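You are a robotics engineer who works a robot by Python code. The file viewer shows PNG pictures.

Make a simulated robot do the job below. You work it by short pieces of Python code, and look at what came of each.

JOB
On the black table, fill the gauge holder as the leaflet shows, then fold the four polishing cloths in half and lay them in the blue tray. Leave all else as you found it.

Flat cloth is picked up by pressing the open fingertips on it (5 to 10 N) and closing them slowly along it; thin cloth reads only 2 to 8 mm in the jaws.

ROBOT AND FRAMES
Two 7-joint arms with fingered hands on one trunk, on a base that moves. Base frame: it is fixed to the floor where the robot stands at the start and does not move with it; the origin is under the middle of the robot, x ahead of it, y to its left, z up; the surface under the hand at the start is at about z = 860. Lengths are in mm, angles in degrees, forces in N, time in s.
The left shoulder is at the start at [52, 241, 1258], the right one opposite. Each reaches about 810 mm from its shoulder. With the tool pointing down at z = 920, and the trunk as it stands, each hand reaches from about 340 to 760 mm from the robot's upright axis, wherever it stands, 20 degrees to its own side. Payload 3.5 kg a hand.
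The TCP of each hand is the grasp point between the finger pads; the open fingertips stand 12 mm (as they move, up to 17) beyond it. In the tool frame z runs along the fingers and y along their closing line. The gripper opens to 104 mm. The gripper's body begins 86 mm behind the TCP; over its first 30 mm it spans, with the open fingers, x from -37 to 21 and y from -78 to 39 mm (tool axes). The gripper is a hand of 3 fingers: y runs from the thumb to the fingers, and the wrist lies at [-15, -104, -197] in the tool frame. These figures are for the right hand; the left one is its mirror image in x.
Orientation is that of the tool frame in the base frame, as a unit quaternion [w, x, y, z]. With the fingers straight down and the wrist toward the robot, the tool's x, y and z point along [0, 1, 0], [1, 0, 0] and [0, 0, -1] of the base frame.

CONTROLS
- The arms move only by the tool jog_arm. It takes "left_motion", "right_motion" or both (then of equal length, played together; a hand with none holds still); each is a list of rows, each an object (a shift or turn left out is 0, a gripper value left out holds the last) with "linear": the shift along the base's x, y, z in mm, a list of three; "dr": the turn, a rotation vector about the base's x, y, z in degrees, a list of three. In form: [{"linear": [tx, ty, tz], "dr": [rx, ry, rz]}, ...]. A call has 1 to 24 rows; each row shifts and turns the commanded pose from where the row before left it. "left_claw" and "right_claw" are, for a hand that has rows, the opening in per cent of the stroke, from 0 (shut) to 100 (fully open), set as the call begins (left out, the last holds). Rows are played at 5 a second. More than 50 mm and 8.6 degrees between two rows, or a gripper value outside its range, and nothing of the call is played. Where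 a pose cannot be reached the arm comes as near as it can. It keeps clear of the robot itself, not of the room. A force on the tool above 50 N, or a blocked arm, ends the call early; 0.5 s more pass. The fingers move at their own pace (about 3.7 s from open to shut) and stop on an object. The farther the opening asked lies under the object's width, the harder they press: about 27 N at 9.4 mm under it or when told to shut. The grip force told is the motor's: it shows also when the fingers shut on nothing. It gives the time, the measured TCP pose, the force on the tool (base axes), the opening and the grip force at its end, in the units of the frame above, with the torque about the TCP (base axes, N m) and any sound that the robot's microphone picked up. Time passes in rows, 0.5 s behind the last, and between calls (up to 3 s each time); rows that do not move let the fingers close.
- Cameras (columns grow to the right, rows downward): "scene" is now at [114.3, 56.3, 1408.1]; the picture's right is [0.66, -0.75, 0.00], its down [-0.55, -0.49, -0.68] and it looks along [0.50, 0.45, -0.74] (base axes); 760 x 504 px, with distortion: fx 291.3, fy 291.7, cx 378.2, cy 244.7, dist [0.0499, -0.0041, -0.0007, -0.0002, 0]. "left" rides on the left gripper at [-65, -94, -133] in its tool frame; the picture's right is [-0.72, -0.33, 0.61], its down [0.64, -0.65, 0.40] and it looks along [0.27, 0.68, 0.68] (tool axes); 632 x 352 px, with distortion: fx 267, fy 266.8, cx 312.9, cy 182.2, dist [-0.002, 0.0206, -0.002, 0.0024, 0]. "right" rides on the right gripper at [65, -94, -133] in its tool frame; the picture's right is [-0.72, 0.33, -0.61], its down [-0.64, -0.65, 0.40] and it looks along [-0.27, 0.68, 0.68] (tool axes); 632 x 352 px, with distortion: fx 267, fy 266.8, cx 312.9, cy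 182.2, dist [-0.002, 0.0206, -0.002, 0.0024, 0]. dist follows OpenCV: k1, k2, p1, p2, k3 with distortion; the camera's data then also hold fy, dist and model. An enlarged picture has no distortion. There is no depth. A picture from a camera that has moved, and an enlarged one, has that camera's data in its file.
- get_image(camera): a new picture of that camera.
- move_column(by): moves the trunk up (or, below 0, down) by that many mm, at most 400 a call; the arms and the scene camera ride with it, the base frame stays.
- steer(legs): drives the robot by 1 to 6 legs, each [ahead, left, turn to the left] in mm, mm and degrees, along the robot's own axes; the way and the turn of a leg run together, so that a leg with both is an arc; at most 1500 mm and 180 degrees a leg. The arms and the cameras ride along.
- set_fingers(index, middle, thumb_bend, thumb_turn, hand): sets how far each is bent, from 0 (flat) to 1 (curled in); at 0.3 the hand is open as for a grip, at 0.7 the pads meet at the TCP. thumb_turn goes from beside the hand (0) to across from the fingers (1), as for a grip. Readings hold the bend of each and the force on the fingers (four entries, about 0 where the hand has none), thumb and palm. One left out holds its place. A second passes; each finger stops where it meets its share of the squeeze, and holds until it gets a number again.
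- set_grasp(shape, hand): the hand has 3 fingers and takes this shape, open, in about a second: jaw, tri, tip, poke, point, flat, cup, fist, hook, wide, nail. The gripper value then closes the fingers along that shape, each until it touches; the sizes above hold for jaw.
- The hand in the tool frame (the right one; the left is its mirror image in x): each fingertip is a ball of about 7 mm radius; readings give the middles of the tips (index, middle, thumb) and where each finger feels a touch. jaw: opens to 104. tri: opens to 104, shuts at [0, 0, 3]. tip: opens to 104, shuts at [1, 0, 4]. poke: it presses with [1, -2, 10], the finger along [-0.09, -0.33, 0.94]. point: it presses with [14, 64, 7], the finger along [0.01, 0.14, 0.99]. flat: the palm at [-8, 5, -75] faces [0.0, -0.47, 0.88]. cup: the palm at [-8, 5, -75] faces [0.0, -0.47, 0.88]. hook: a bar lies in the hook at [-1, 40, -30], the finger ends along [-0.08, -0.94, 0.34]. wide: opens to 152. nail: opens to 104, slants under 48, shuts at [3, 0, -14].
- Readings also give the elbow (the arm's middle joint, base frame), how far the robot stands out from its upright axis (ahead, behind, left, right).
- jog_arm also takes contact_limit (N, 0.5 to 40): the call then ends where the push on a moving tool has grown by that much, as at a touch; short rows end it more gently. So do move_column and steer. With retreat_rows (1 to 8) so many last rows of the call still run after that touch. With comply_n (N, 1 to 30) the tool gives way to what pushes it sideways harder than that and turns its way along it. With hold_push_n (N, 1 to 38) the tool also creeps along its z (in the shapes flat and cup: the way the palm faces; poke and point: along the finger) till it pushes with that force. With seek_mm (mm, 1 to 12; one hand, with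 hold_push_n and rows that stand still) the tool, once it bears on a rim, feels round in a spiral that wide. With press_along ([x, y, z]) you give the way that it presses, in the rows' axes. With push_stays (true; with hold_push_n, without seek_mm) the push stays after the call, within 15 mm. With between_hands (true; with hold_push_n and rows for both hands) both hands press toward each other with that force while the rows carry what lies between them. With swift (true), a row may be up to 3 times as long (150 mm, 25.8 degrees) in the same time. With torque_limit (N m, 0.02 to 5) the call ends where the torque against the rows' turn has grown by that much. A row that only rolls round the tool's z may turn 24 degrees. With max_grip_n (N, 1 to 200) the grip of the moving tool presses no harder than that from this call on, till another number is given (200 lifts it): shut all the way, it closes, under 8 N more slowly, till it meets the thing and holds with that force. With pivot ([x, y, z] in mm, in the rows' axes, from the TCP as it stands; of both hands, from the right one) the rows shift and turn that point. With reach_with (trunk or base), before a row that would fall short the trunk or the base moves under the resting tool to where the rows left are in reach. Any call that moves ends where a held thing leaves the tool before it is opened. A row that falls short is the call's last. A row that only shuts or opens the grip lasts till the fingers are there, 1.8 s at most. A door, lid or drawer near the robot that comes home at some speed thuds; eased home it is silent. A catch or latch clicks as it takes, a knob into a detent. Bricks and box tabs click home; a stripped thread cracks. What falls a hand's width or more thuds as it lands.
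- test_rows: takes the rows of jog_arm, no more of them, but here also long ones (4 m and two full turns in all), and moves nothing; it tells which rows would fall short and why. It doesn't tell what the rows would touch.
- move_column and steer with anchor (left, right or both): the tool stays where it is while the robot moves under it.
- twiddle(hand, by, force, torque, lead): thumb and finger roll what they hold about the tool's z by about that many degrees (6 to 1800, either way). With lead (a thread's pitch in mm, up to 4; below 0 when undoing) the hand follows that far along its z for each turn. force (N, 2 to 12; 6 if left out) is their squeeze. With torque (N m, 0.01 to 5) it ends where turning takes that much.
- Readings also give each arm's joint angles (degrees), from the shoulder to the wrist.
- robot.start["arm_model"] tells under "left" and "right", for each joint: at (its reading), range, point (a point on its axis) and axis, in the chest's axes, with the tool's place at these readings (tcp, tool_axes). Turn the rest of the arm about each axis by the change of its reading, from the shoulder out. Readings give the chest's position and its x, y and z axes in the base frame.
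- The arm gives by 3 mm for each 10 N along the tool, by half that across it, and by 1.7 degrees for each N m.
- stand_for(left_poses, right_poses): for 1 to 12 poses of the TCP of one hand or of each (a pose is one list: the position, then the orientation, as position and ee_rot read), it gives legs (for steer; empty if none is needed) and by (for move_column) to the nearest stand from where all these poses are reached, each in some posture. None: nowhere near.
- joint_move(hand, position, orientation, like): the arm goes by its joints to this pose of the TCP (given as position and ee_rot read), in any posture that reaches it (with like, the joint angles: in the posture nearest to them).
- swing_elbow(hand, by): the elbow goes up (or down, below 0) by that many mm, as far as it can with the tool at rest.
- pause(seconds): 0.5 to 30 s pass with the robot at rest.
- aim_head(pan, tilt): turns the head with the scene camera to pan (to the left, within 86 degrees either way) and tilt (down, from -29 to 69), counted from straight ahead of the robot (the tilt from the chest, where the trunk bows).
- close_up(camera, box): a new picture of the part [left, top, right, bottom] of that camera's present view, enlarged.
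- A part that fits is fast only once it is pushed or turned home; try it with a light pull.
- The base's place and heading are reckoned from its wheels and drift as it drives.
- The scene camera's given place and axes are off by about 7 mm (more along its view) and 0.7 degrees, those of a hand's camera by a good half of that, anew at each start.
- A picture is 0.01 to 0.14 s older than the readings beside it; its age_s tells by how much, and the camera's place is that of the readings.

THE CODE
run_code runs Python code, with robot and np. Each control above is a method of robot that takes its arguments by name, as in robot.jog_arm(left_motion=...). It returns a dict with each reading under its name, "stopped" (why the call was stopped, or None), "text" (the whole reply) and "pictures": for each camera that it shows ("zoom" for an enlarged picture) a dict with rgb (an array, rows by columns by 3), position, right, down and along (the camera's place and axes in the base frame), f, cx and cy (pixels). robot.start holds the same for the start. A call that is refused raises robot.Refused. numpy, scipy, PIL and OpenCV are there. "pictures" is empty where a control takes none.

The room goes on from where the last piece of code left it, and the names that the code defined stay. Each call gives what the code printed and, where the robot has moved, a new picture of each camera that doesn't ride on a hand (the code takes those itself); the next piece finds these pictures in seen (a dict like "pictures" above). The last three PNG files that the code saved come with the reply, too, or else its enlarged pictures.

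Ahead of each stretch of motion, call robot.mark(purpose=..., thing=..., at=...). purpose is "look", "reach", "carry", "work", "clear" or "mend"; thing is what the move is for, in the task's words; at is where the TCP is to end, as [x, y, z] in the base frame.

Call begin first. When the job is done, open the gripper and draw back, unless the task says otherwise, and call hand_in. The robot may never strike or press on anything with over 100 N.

Request:
begin()

```text
The code runs in /workdir/runs/start0.
t: 0.0
left_position: [364.1, 451.1, 1088.6]
left_ee_rot: [0.0, 0.707, 0.707, 0.0]
left_wrist_force: [0.0, 0.0, 0.0]
left_wrist_torque: [0.0, 0.0, 0.0]
left_width: 103.7
left_gripper_force: 0.1
left_shape: jaw
left_bend: [0.3, 0.3, 0.3, 0.97]
left_finger forces: [0.1, 0.0, 0.0, 0.1, 0.1, 0.0]
left_fingertips: [[-5.9, 57.6, 3.0], [11.1, 58.7, 3.9], [0.8, -59.2, 1.9]]
left_joint angles: [-7.9, 58.6, 42.6, 127.6, 67.5, -93.0, 14.0]
left_elbow: [41.0, 508.0, 1117.0]
right_position: [406.9, 43.4, 985.2]
right_ee_rot: [0.0, 0.707, 0.707, 0.0]
right_wrist_force: [0.0, 0.0, 0.0]
right_wrist_torque: [0.0, 0.0, 0.0]
right_width: 103.7
right_gripper_force: 0.0
right_shape: jaw
right_bend: [0.3, 0.3, 0.3, 0.97]
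right_finger forces: [0.0, 0.0, 0.0, 0.0, 0.0, 0.1]
right_fingertips: [[6.1, 58.1, 3.8], [-11.0, 58.9, 4.6], [0.2, -59.1, 1.6]]
right_joint angles: [83.8, 6.7, -94.8, 111.2, 41.5, -97.8, 103.1]
right_elbow: [348.0, -247.0, 1197.0]
trunk travel left (down, up): [-354.0, 400.0]
robot x, y, heading: [-1.6, -0.8, 0.0]
stands out: [480.0, 240.0, 580.0, 310.0]
chest position: [31.8, 0.0, 1260.0]
chest axes: [[0.9961, 0.0, -0.0882], [0.0, 1.0, 0.0], [0.0882, 0.0, 0.9961]]
head pan, tilt: [41.6, 47.5]
at 0 s; pictures: scene
```

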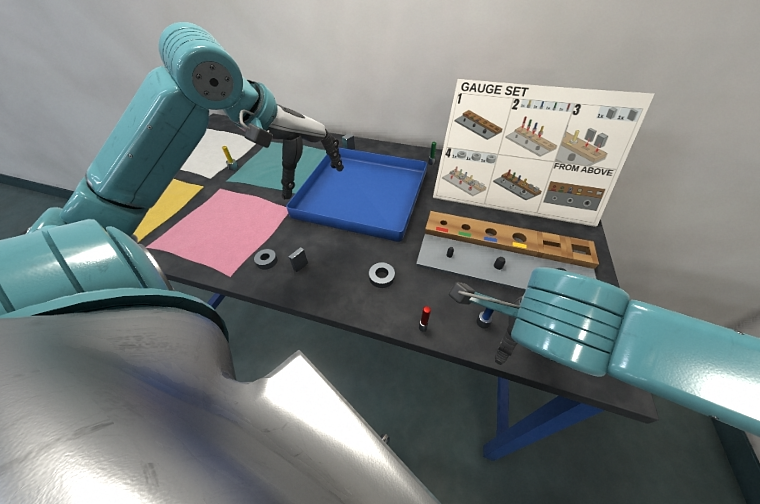

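```python
print(robot.start.keys())
p=robot.start['pictures']['scene']
print({k:v for k,v in p.items() if k!='rgb'})
print(robot.start['arm_model'])
r=robot.close_up(camera='scene',box=[425,70,665,235])
print({k:v for k,v in r['pictures']['zoom'].items() if k!='rgb'})
print(r['text'])
r=robot.close_up(camera='scene',box=[400,195,620,345])
```

```text
dict_keys(['stopped', 'text', 't', 'left_position', 'left_ee_rot', 'left_wrist_force', 'left_wrist_torque', 'left_width', 'left_gripper_force', 'left_shape', 'left_bend', 'left_finger forces', 'left_fingertips', 'left_joint angles', 'left_elbow', 'right_position', 'right_ee_rot', 'right_wrist_force', 'right_wrist_torque', 'right_width', 'right_gripper_force', 'right_shape', 'right_bend', 'right_finger forces', 'right_fingertips', 'right_joint angles', 'right_elbow', 'trunk travel left (down, up)', 'robot x, y, heading', 'stands out', 'chest position', 'chest axes', 'head pan, tilt', 'pictures', 'arm_model'])
{'position': array([ 114.3,   56.3, 1408.1]), 'right': array([ 0.6639, -0.7478,  0.    ]), 'down': array([-0.5518, -0.4899, -0.675 ]), 'along': array([ 0.5048,  0.4481, -0.7379]), 'f': 291.3, 'cx': 378.2, 'cy': 244.7, 'fy': 291.7, 'dist': array([ 0.0499, -0.0041, -0.0007, -0.0002,  0.    ]), 'model': 'radial', 'age_s': 0.101}
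{'left': {'at': [-7.89, 58.61, 42.55, 127.61, 67.48, -93.01, 14.03], 'range': [[-66.0, 170.0], [-23.0, 147.0], [-147.0, 147.0], [2.0, 144.0], [-164.0, 164.0], [-115.0, 115.0], [-172.0, 172.0]], 'point': [[20.0, 173.5, 0.0], [20.0, 240.5, 0.0], [13.5, 317.8, -46.7], [21.7, 508.1, -142.1], [95.2, 512.1, -84.3], [224.8, 466.3, 45.9], [261.6, 466.3, 5.1]], 'axis': [[0.0, -1.0, 0.0], [0.9905, 0.0, -0.1372], [0.0715, -0.8536, 0.516], [0.5836, -0.3837, -0.7157], [-0.6844, 0.2419, -0.6878], [-0.1803, -0.9702, -0.1619], [-0.6695, 0.0004, 0.7428]], 'slides': [False, False, False, False, False, False, False], 'tcp': [346.1, 451.1, -141.4], 'tool_axes': [[0.0002, 1.0, -0.0004], [0.9961, -0.0002, 0.0877], [0.0877, -0.0004, -0.9961]]}, 'right': {'at': [83.81, 6.72, -94.84, 111.22, 41.5, -97.75, 103.12], 'range': [[-66.0, 170.0], [-23.0, 147.0], [-147.0, 147.0], [2.0, 144.0], [-164.0, 164.0], [-115.0, 115.0], [-172.0, 172.0]], 'point': [[20.0, -173.5, 0.0], [20.0, -240.5, 0.0], [109.3, -251.1, -9.7], [320.8, -247.4, -35.1], [325.4, -154.3, -43.5], [276.6, 28.4, -53.2], [313.5, 28.4, -94.1]], 'axis': [[0.0, -1.0, 0.0], [-0.1079, 0.0, -0.9942], [0.9873, -0.117, -0.1072], [0.1173, 0.0838, 0.9896], [-0.2578, 0.9648, -0.0511], [0.7233, 0.2278, 0.6518], [0.6695, -0.0003, -0.7428]], 'slides': [False, False, False, False, False, False, False], 'tcp': [398.0, 43.4, -240.5], 'tool_axes': [[-0.0004, 1.0, -0.0007], [0.9962, 0.0005, 0.0876], [0.0876, -0.0007, -0.9962]]}}
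{'position': array([ 114.3,   56.3, 1408.1]), 'right': array([ 0.6639, -0.7478,  0.    ]), 'down': array([-0.5518, -0.4899, -0.675 ]), 'along': array([ 0.5048,  0.4481, -0.7379]), 'f': 906.9, 'cx': -120.6, 'cy': 532.8, 'age_s': 0.101}
3.11 times; it has an f, cx and cy of its own
at 0 s; pictures: 002_zoom.png, 003_zoom.png
```

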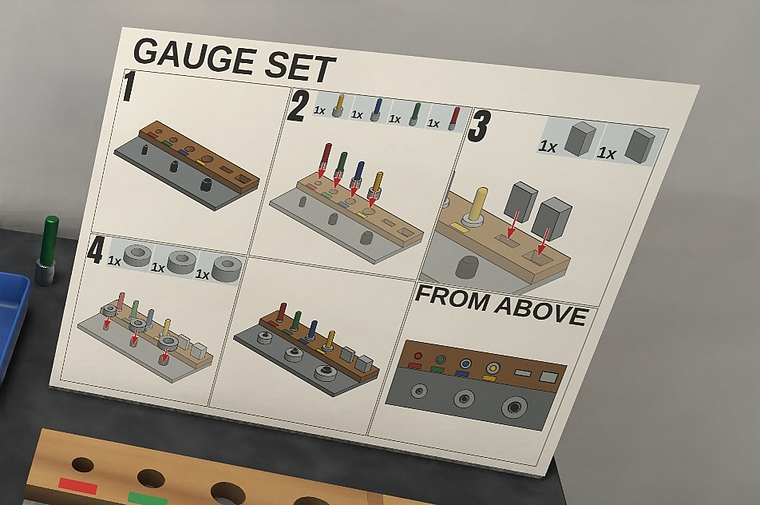

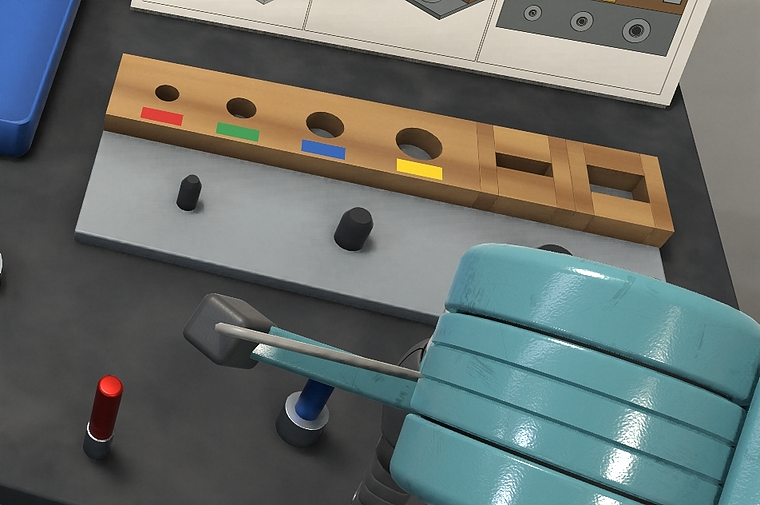

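```python
from PIL import Image
import cv2
def save(p,name,scale=1):
    im=Image.fromarray(p['rgb'])
    if scale!=1: im=im.resize((int(im.width*scale),int(im.height*scale)),Image.LANCZOS)
    im.save(name)
L0=robot.get_image(camera='left')['pictures']['left']
R0=robot.get_image(camera='right')['pictures']['right']
S0=robot.start['pictures']['scene']
save(L0,'L0.png',2);save(R0,'R0.png',2);save(S0,'S0.png',2)
for p in (L0,R0): print({k:v for k,v in p.items() if k!='rgb'})
```

```text
{'position': array([ 269.8,  385.8, 1221.3]), 'right': array([-0.3233, -0.7205, -0.6134]), 'down': array([-0.6542,  0.6386, -0.4053]), 'along': array([ 0.6838,  0.2701, -0.6778]), 'f': 267.0, 'cx': 312.9, 'cy': 182.2, 'fy': 266.8, 'dist': array([-0.002 ,  0.0206, -0.002 ,  0.0024,  0.    ]), 'model': 'radial', 'age_s': 0.09}
{'position': array([ 313.6,  108.2, 1118.5]), 'right': array([ 0.3281, -0.7175,  0.6144]), 'down': array([-0.6497, -0.6436, -0.4046]), 'along': array([ 0.6857, -0.2664, -0.6774]), 'f': 267.0, 'cx': 312.9, 'cy': 182.2, 'fy': 266.8, 'dist': array([-0.002 ,  0.0206, -0.002 ,  0.0024,  0.    ]), 'model': 'radial', 'age_s': 0.087}
at 0 s; pictures: L0.png, R0.png, S0.png
```

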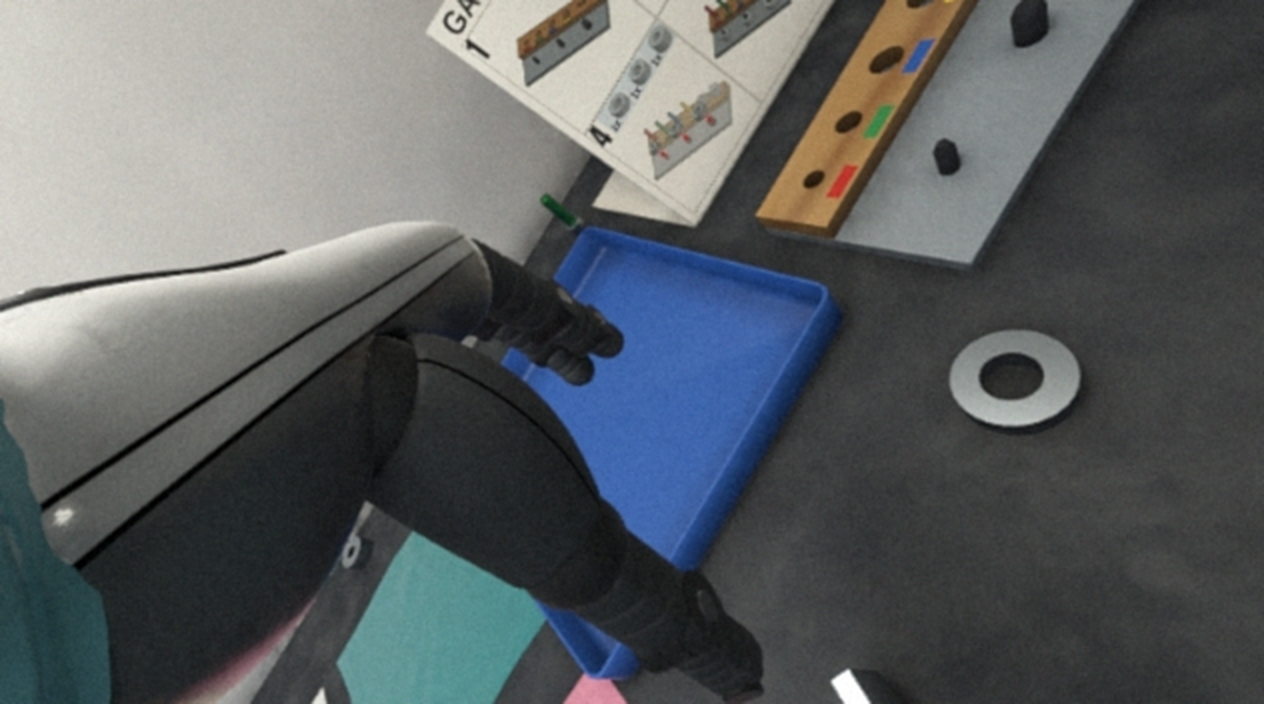

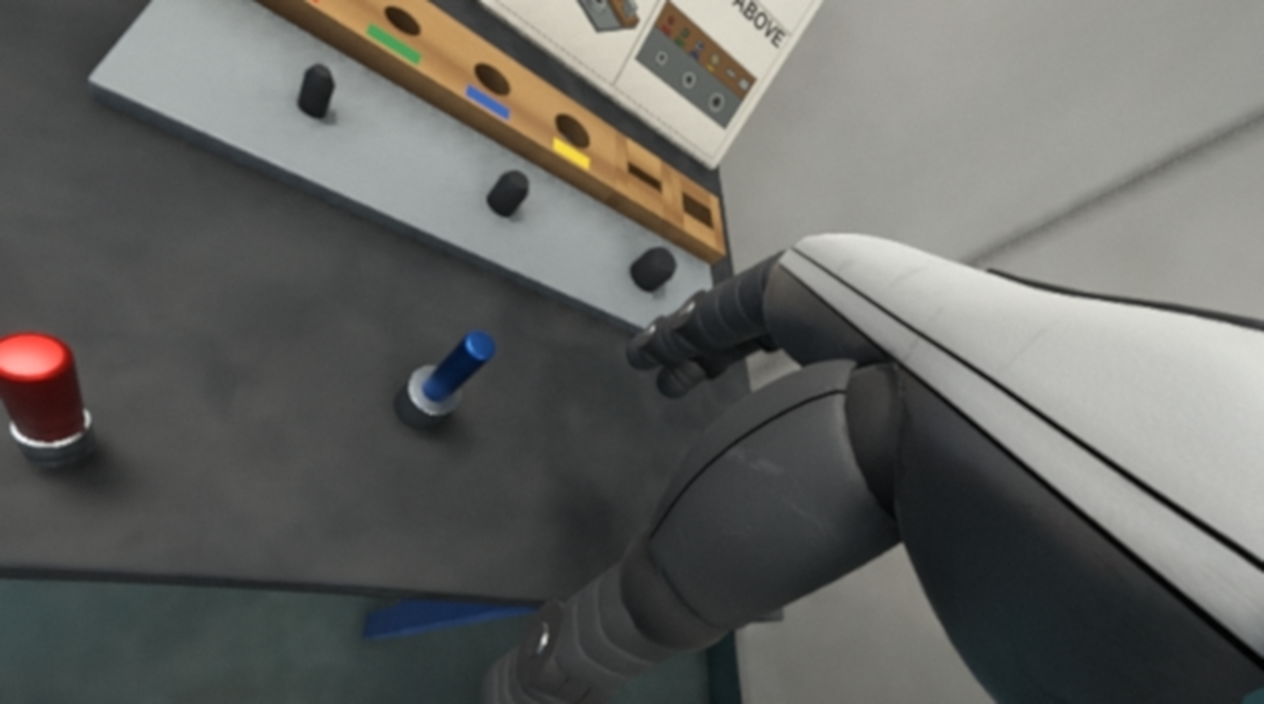

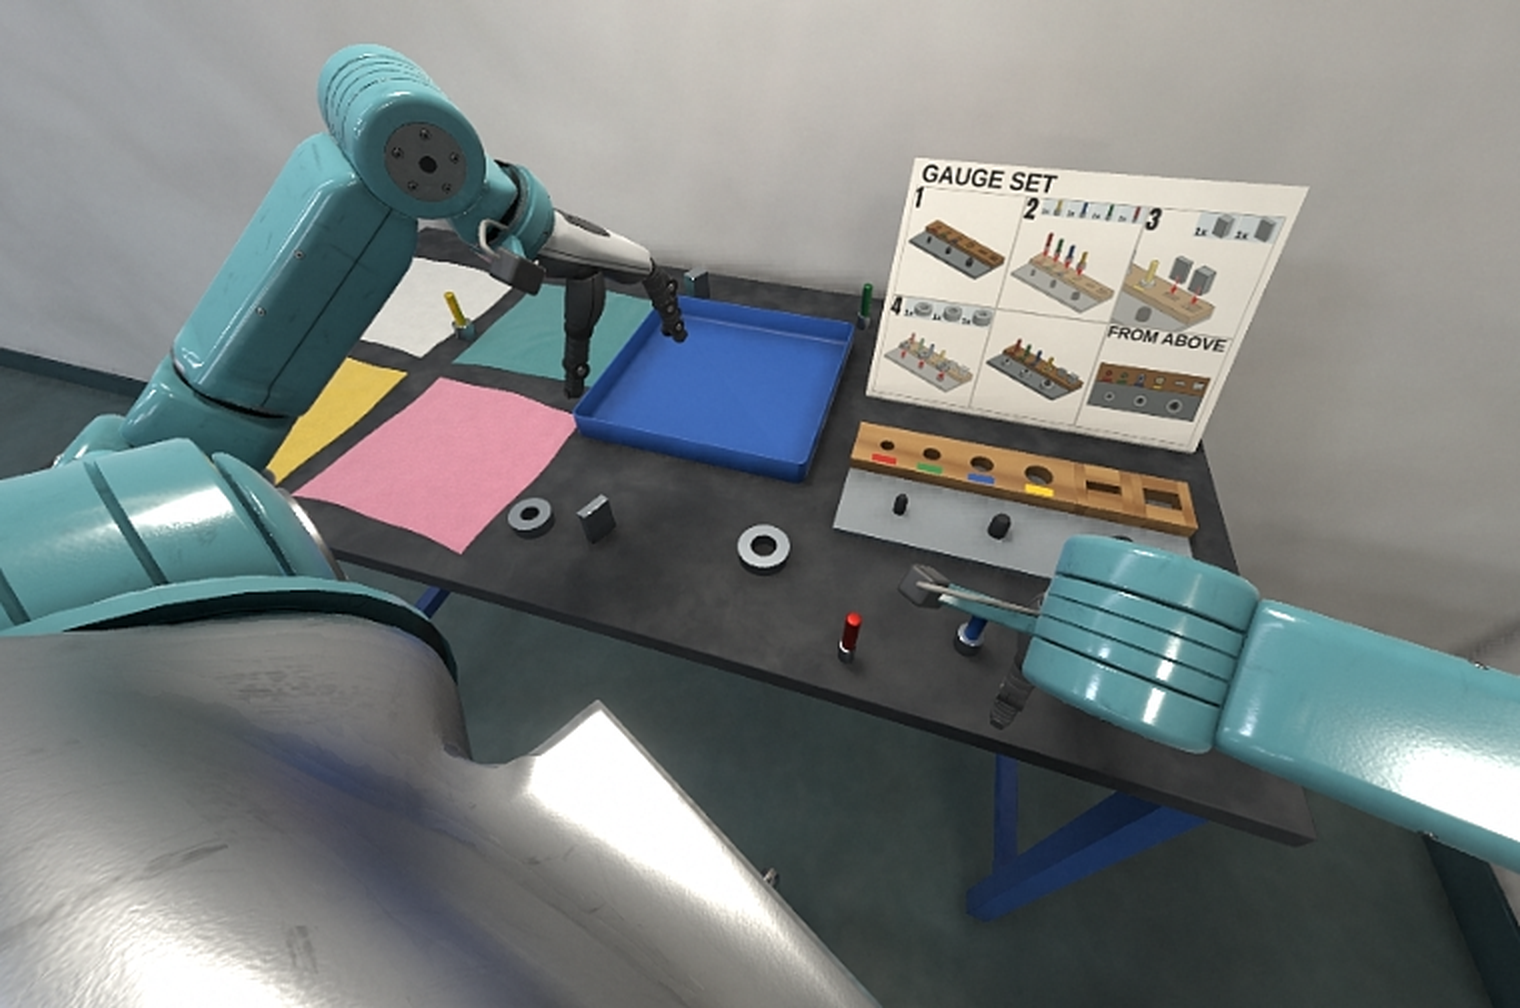

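```python
r=robot.close_up(camera='scene',box=[495,92,645,172])
r=robot.close_up(camera='scene',box=[430,145,550,215])
r=robot.close_up(camera='scene',box=[520,155,630,230])
```

```text
at 0 s; pictures: 006_zoom.png, 007_zoom.png, 008_zoom.png
```

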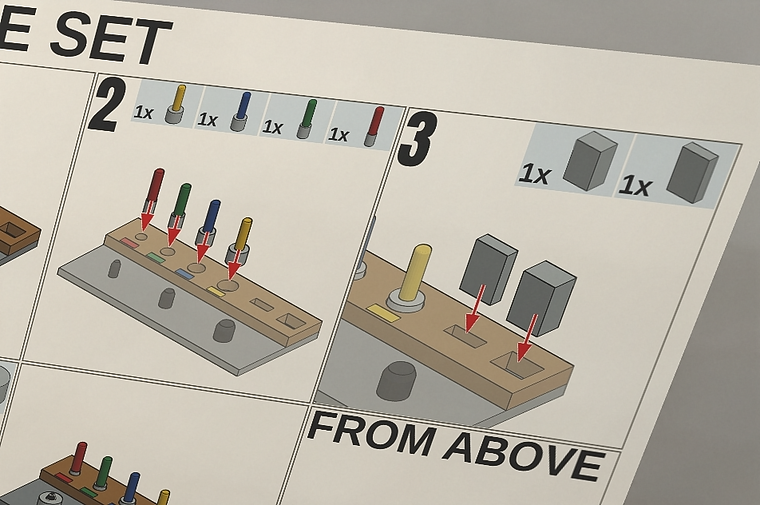

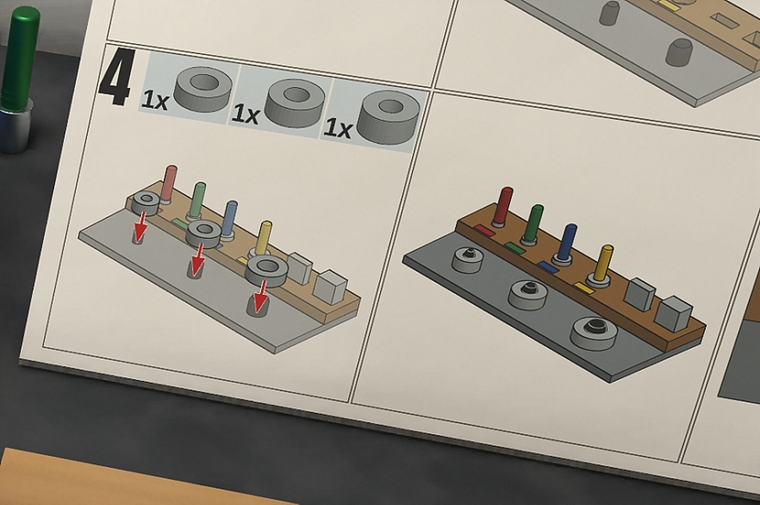

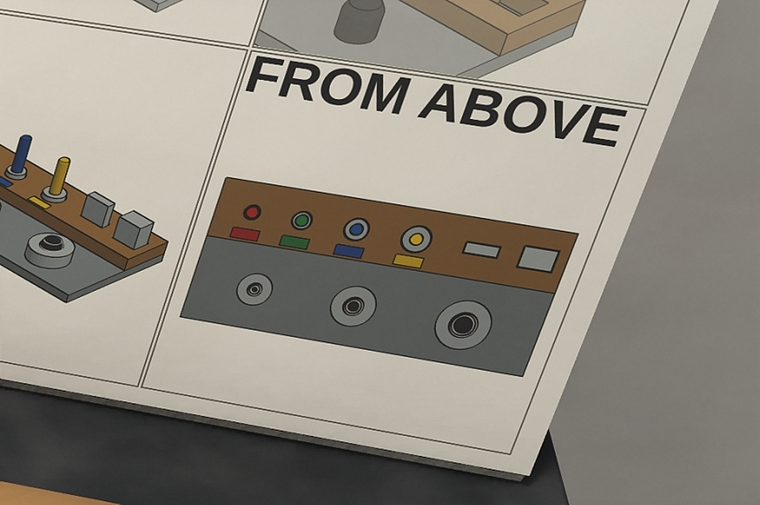

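```python
Z={}
Z['a']=robot.close_up(camera='scene',box=[170,100,370,220])['pictures']['zoom']
Z['b']=robot.close_up(camera='scene',box=[220,215,420,335])['pictures']['zoom']
Z['c']=robot.close_up(camera='scene',box=[320,120,460,210])['pictures']['zoom']
```

```text
at 0 s; pictures: 009_zoom.png, 010_zoom.png, 011_zoom.png
```

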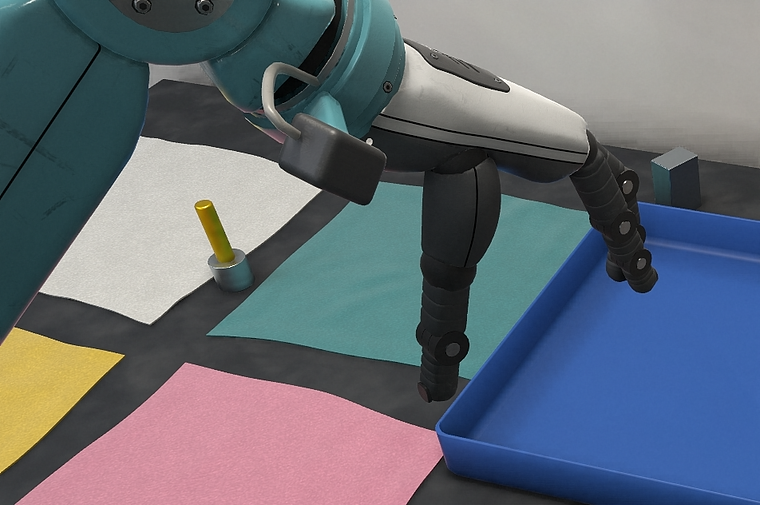

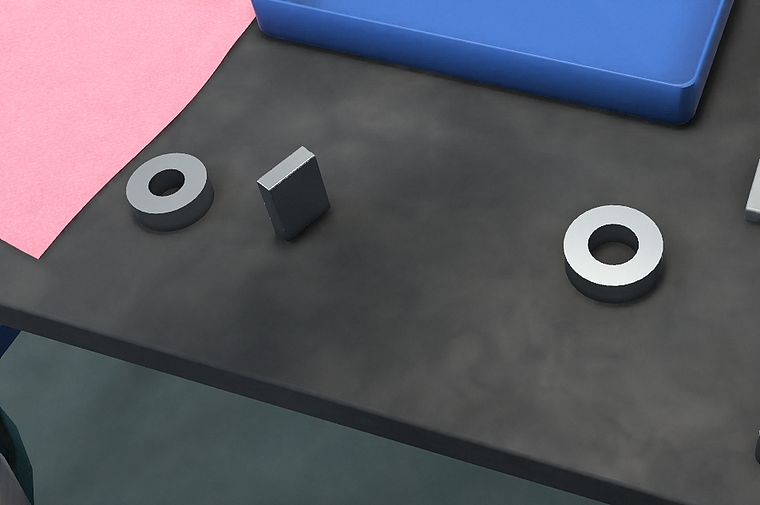

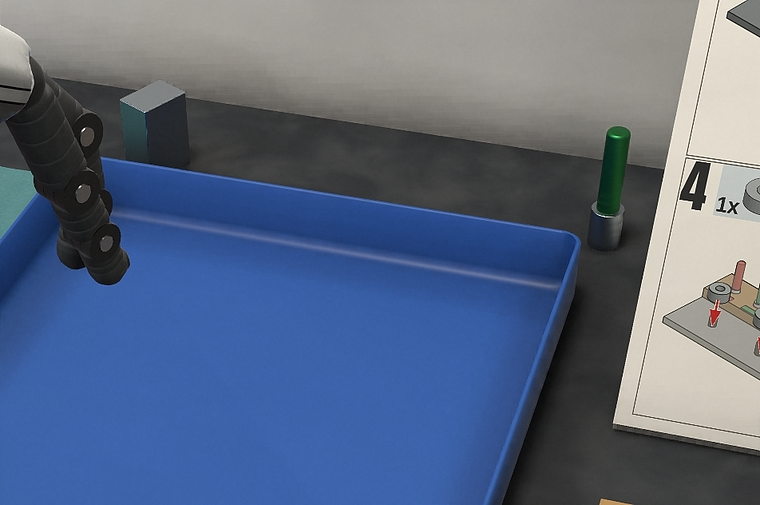

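```python
from scipy.spatial.transform import Rotation as Rot
np.set_printoptions(precision=1,suppress=True,linewidth=150)
def camK(p):
    K=np.array([[p['f'],0,p['cx']],[0,p.get('fy',p['f']),p['cy']],[0,0,1.]])
    d=np.array(p.get('dist',np.zeros(5)),float)
    R=np.array([p['right'],p['down'],p['along']],float)
    u,s,vt=np.linalg.svd(R);R=u@vt
    return K,d,R,np.array(p['position'],float)
def ray(p,uv):
    K,d,R,c=camK(p)
    n=cv2.undistortPointsIter(np.array(uv,float).reshape(-1,1,2),K,d,None,None,(3,50,1e-9)).reshape(-1,2) if hasattr(cv2,'undistortPointsIter') else cv2.undistortPoints(np.array(uv,float).reshape(-1,1,2),K,d).reshape(-1,2)
    v=np.c_[n,np.ones(len(n))]@R
    v/=np.linalg.norm(v,axis=1)[:,None]
    return c,v
def onz(p,uv,z):
    c,v=ray(p,uv)
    t=(z-c[2])/v[:,2]
    P=c+v*t[:,None]
    return P[0] if np.ndim(uv)==1 else P
def proj(p,P):
    K,d,R,c=camK(p)
    Q=(np.array(P,float).reshape(-1,3)-c)@R.T
    x=Q[:,0]/Q[:,2];y=Q[:,1]/Q[:,2]
    r2=x*x+y*y
    k=1+d[0]*r2+d[1]*r2**2+d[4]*r2**3
    xd=x*k+2*d[2]*x*y+d[3]*(r2+2*x*x); yd=y*k+d[2]*(r2+2*y*y)+2*d[3]*x*y
    uv=np.c_[K[0,0]*xd+K[0,2],K[1,1]*yd+K[1,2]]
    uv[(Q[:,2]<=1)|(r2>6)]=-1e4
    return uv[0] if np.ndim(P)==1 else uv
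def tri(obs):
    A=np.zeros((3,3));b=np.zeros(3);rs=[]
    for p,uv in obs:
        c,v=ray(p,uv);v=v[0];M=np.eye(3)-np.outer(v,v);A+=M;b+=M@c;rs.append((M,c))
    X=np.linalg.solve(A,b)
    return X,[round(float(np.linalg.norm(M@(X-c))),1) for M,c in rs]
def ortho(p,z,xr,yr,s=1.0,grid=50,name=None):
    # picture: up = +x, left = +y
    xs=np.arange(xr[1],xr[0],-1/s);ys=np.arange(yr[1],yr[0],-1/s)
    X,Y=np.meshgrid(xs,ys,indexing='ij')
    uv=proj(p,np.c_[X.ravel(),Y.ravel(),np.full(X.size,z)]).astype(np.float32)
    im=cv2.remap(np.ascontiguousarray(p['rgb']),uv[:,0].reshape(X.shape),uv[:,1].reshape(X.shape),cv2.INTER_CUBIC)
    if grid:
        ov=im.copy()
        for x in np.arange(np.ceil(xr[0]/grid)*grid,xr[1],grid):
            r=int(round((xr[1]-x)*s));cv2.line(ov,(0,r),(im.shape[1],r),(255,255,0),1)
        for y in np.arange(np.ceil(yr[0]/grid)*grid,yr[1],grid):
            c=int(round((yr[1]-y)*s));cv2.line(ov,(c,0),(c,im.shape[0]),(255,255,0),1)
        im=cv2.addWeighted(ov,0.25,im,0.75,0)
        for x in np.arange(np.ceil(xr[0]/grid)*grid,xr[1],grid):
            r=int(round((xr[1]-x)*s));cv2.putText(im,str(int(x)),(0,r),0,0.4,(255,255,0),1)
        for y in np.arange(np.ceil(yr[0]/grid)*grid,yr[1],grid):
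            c=int(round((yr[1]-y)*s));cv2.putText(im,str(int(y)),(c,12),0,0.4,(255,255,0),1)
    if name: Image.fromarray(im).save(name)
    return im
ortho(S0,860,(100,1000),(-250,1350),0.9,100,'o1.png')
ortho(L0,860,(100,1000),(-250,1350),0.9,100,'o2.png')
ortho(R0,860,(100,1000),(-250,1350),0.9,100,'o3.png')
```

```text
at 0 s; pictures: o1.png, o2.png, o3.png
```

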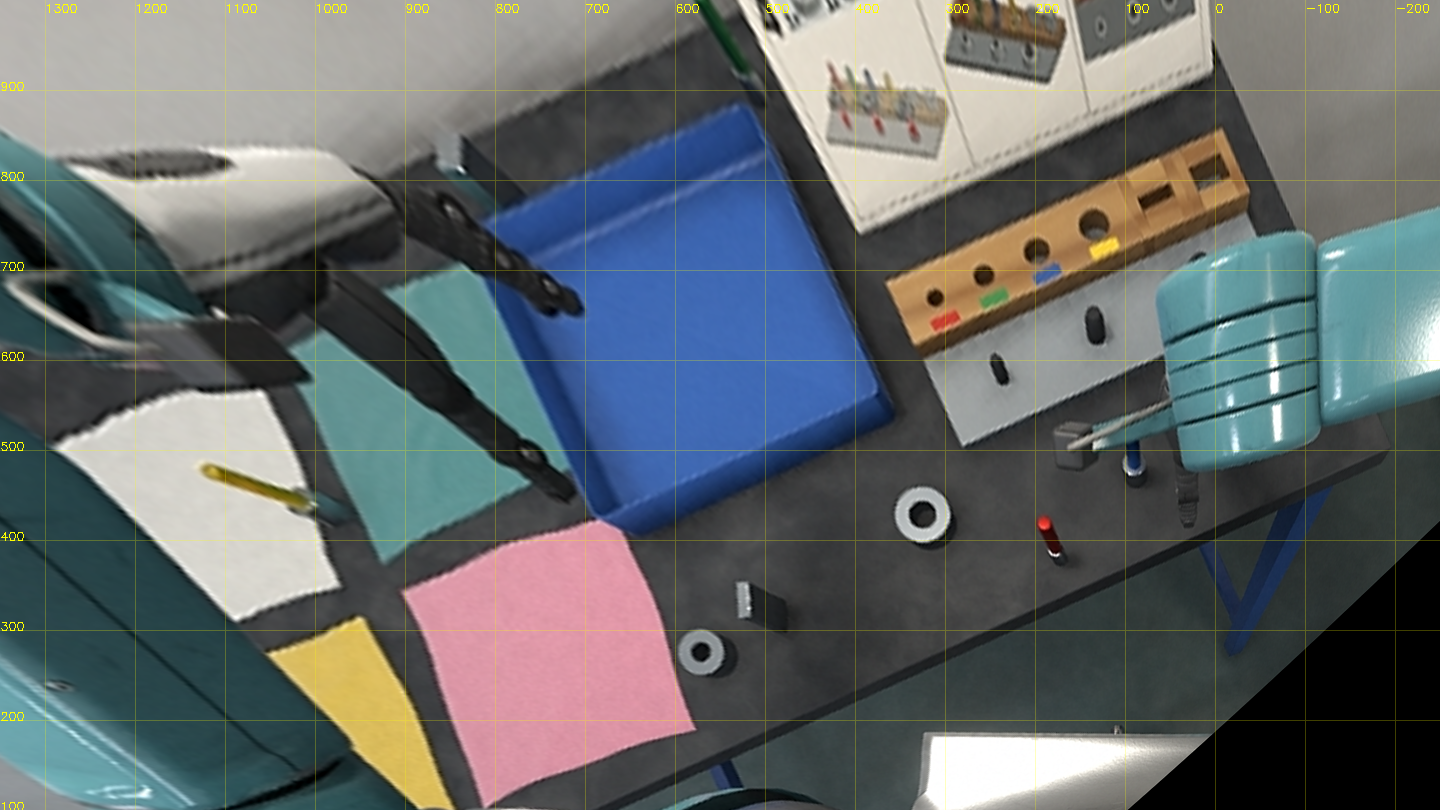

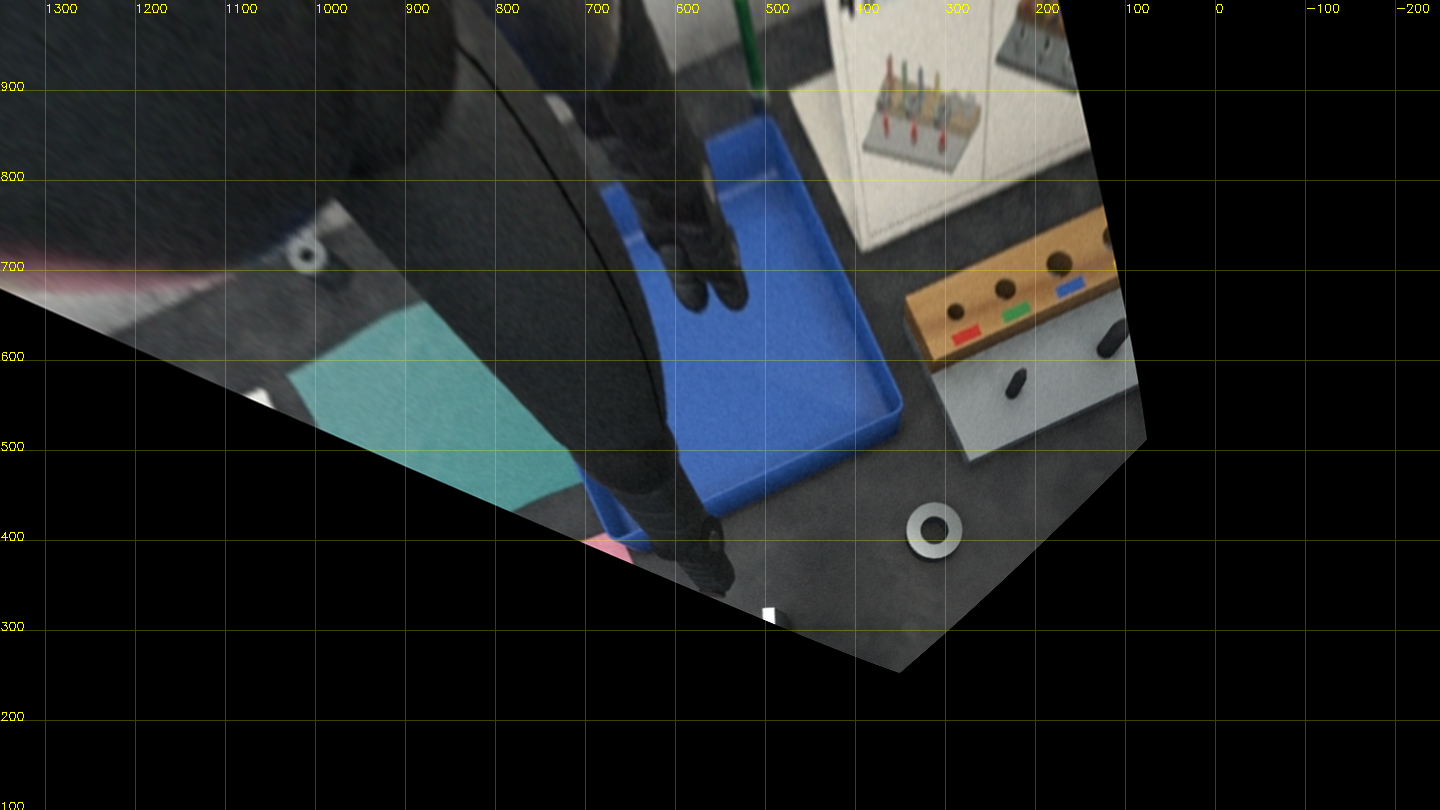

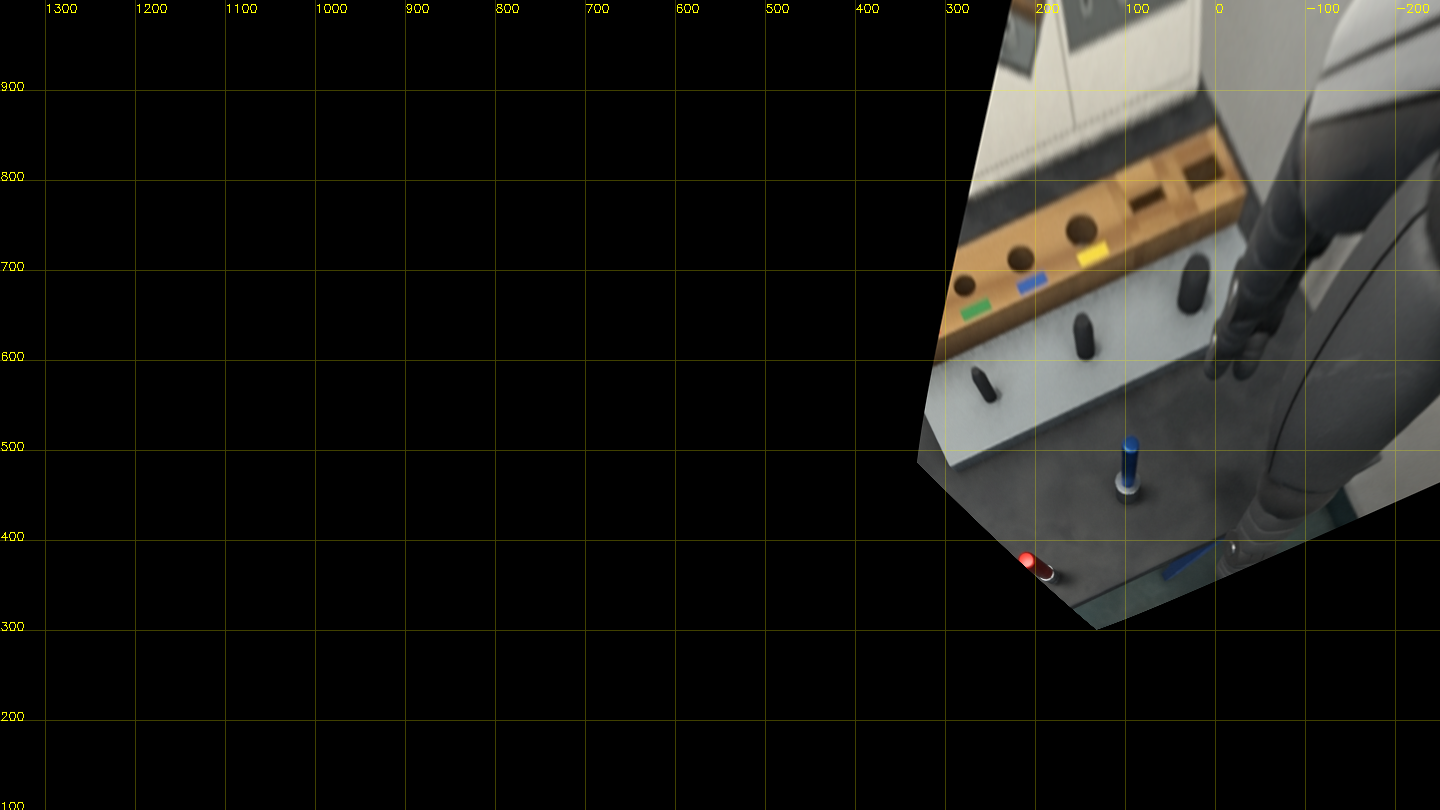

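```python
import time
def zoom(cam,box):
    return robot.close_up(camera=cam,box=[float(b) for b in box])['pictures']['zoom']
t0=time.time()
zl=zoom('left',[360,0,600,135])
zr=zoom('right',[130,0,380,140])
zs=zoom('scene',[410,195,610,300])
print(time.time()-t0,zl['rgb'].shape,zr['rgb'].shape,zs['rgb'].shape)
```

```text
2.2197606563568115 (351, 632, 3) (351, 632, 3) (505, 760, 3)
at 0 s; pictures: 012_zoom.png, 013_zoom.png, 014_zoom.png
```

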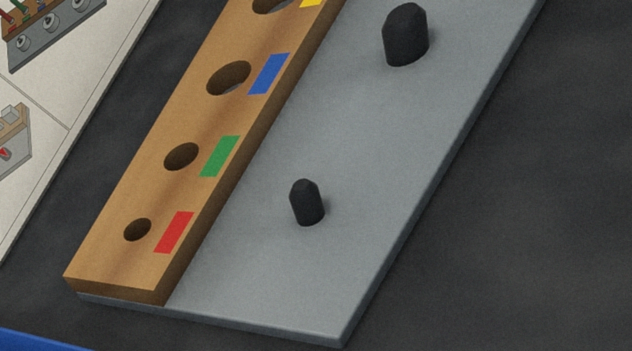

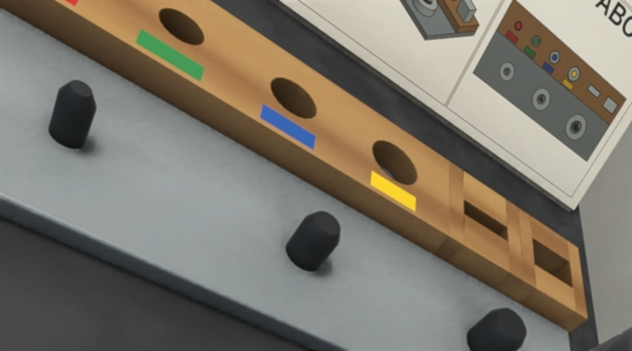

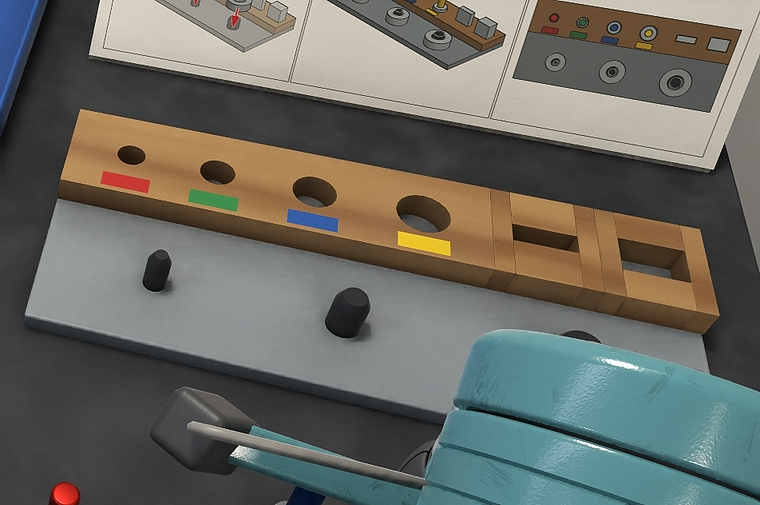

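```python
SIZE={'scene':(760,504),'left':(632,352),'right':(632,352)}
VIEWS={}
STATE={'r':robot.start,'stand':0}
def snap(cam,name,box=None,k=4):
    W,H=SIZE[cam]
    base=robot.get_image(camera=cam)['pictures'][cam]
    if box is None: box=[0,0,W,H]
    box=[max(0,box[0]),max(0,box[1]),min(W,box[2]),min(H,box[3])]
    tw,th=W/k,H/k
    nx=max(1,int(np.ceil((box[2]-box[0]-6)/(tw-6))));ny=max(1,int(np.ceil((box[3]-box[1]-6)/(th-6))))
    xs=np.linspace(box[0],box[2]-tw,nx) if nx>1 else [np.clip((box[0]+box[2]-tw)/2,0,W-tw)]
    ys=np.linspace(box[1],box[3]-th,ny) if ny>1 else [np.clip((box[1]+box[3]-th)/2,0,H-th)]
    tiles=[zoom(cam,[x,y,x+tw,y+th]) for y in ys for x in xs]
    f=base['f']*k
    lo=np.min([[-t['cx']/t['f'],-t['cy']/t['f']] for t in tiles],0)
    hi=np.max([[(t['rgb'].shape[1]-t['cx'])/t['f'],(t['rgb'].shape[0]-t['cy'])/t['f']] for t in tiles],0)
    w,h=np.ceil((hi-lo)*f).astype(int);cx,cy=-lo*f
    acc=np.zeros((h,w,3),np.float32);wt=np.zeros((h,w),np.float32)
    for t in tiles:
        s=f/t['f'];M=np.array([[s,0,cx-s*t['cx']],[0,s,cy-s*t['cy']]])
        th_,tw_=t['rgb'].shape[:2]
        m=np.minimum(np.minimum(np.arange(tw_),np.arange(tw_)[::-1])[None,:],np.minimum(np.arange(th_),np.arange(th_)[::-1])[:,None]).astype(np.float32)
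        m=np.clip(m-1,0,20)
        wm=cv2.warpAffine(m,M,(w,h))
        acc+=cv2.warpAffine(t['rgb'].astype(np.float32),M,(w,h),flags=cv2.INTER_CUBIC,borderMode=cv2.BORDER_REPLICATE)*wm[...,None];wt+=wm
    rgb=np.clip(acc/np.maximum(wt,1e-6)[...,None],0,255).astype(np.uint8)
    v=dict(rgb=rgb,f=f,cx=cx,cy=cy,position=base['position'],right=base['right'],down=base['down'],along=base['along'],cam=cam,name=name,base=base,stand=STATE['stand'],state={k_:v_ for k_,v_ in STATE['r'].items() if k_ not in('pictures','text')})
    VIEWS[name]=v
    return v
t0=time.time()
vs=snap('scene','s0',[100,60,680,440],5)
vl=snap('left','l0',None,4)
vr=snap('right','r0',None,4)
print(time.time()-t0,vs['rgb'].shape,vl['rgb'].shape)
save(vs,'a.png',0.5);save(vl,'b.png',0.6);save(vr,'c.png',0.6)
```

```text
61.16084289550781 (1868, 2817, 3) (1406, 2491, 3)
at 0 s; pictures: a.png, b.png, c.png
```

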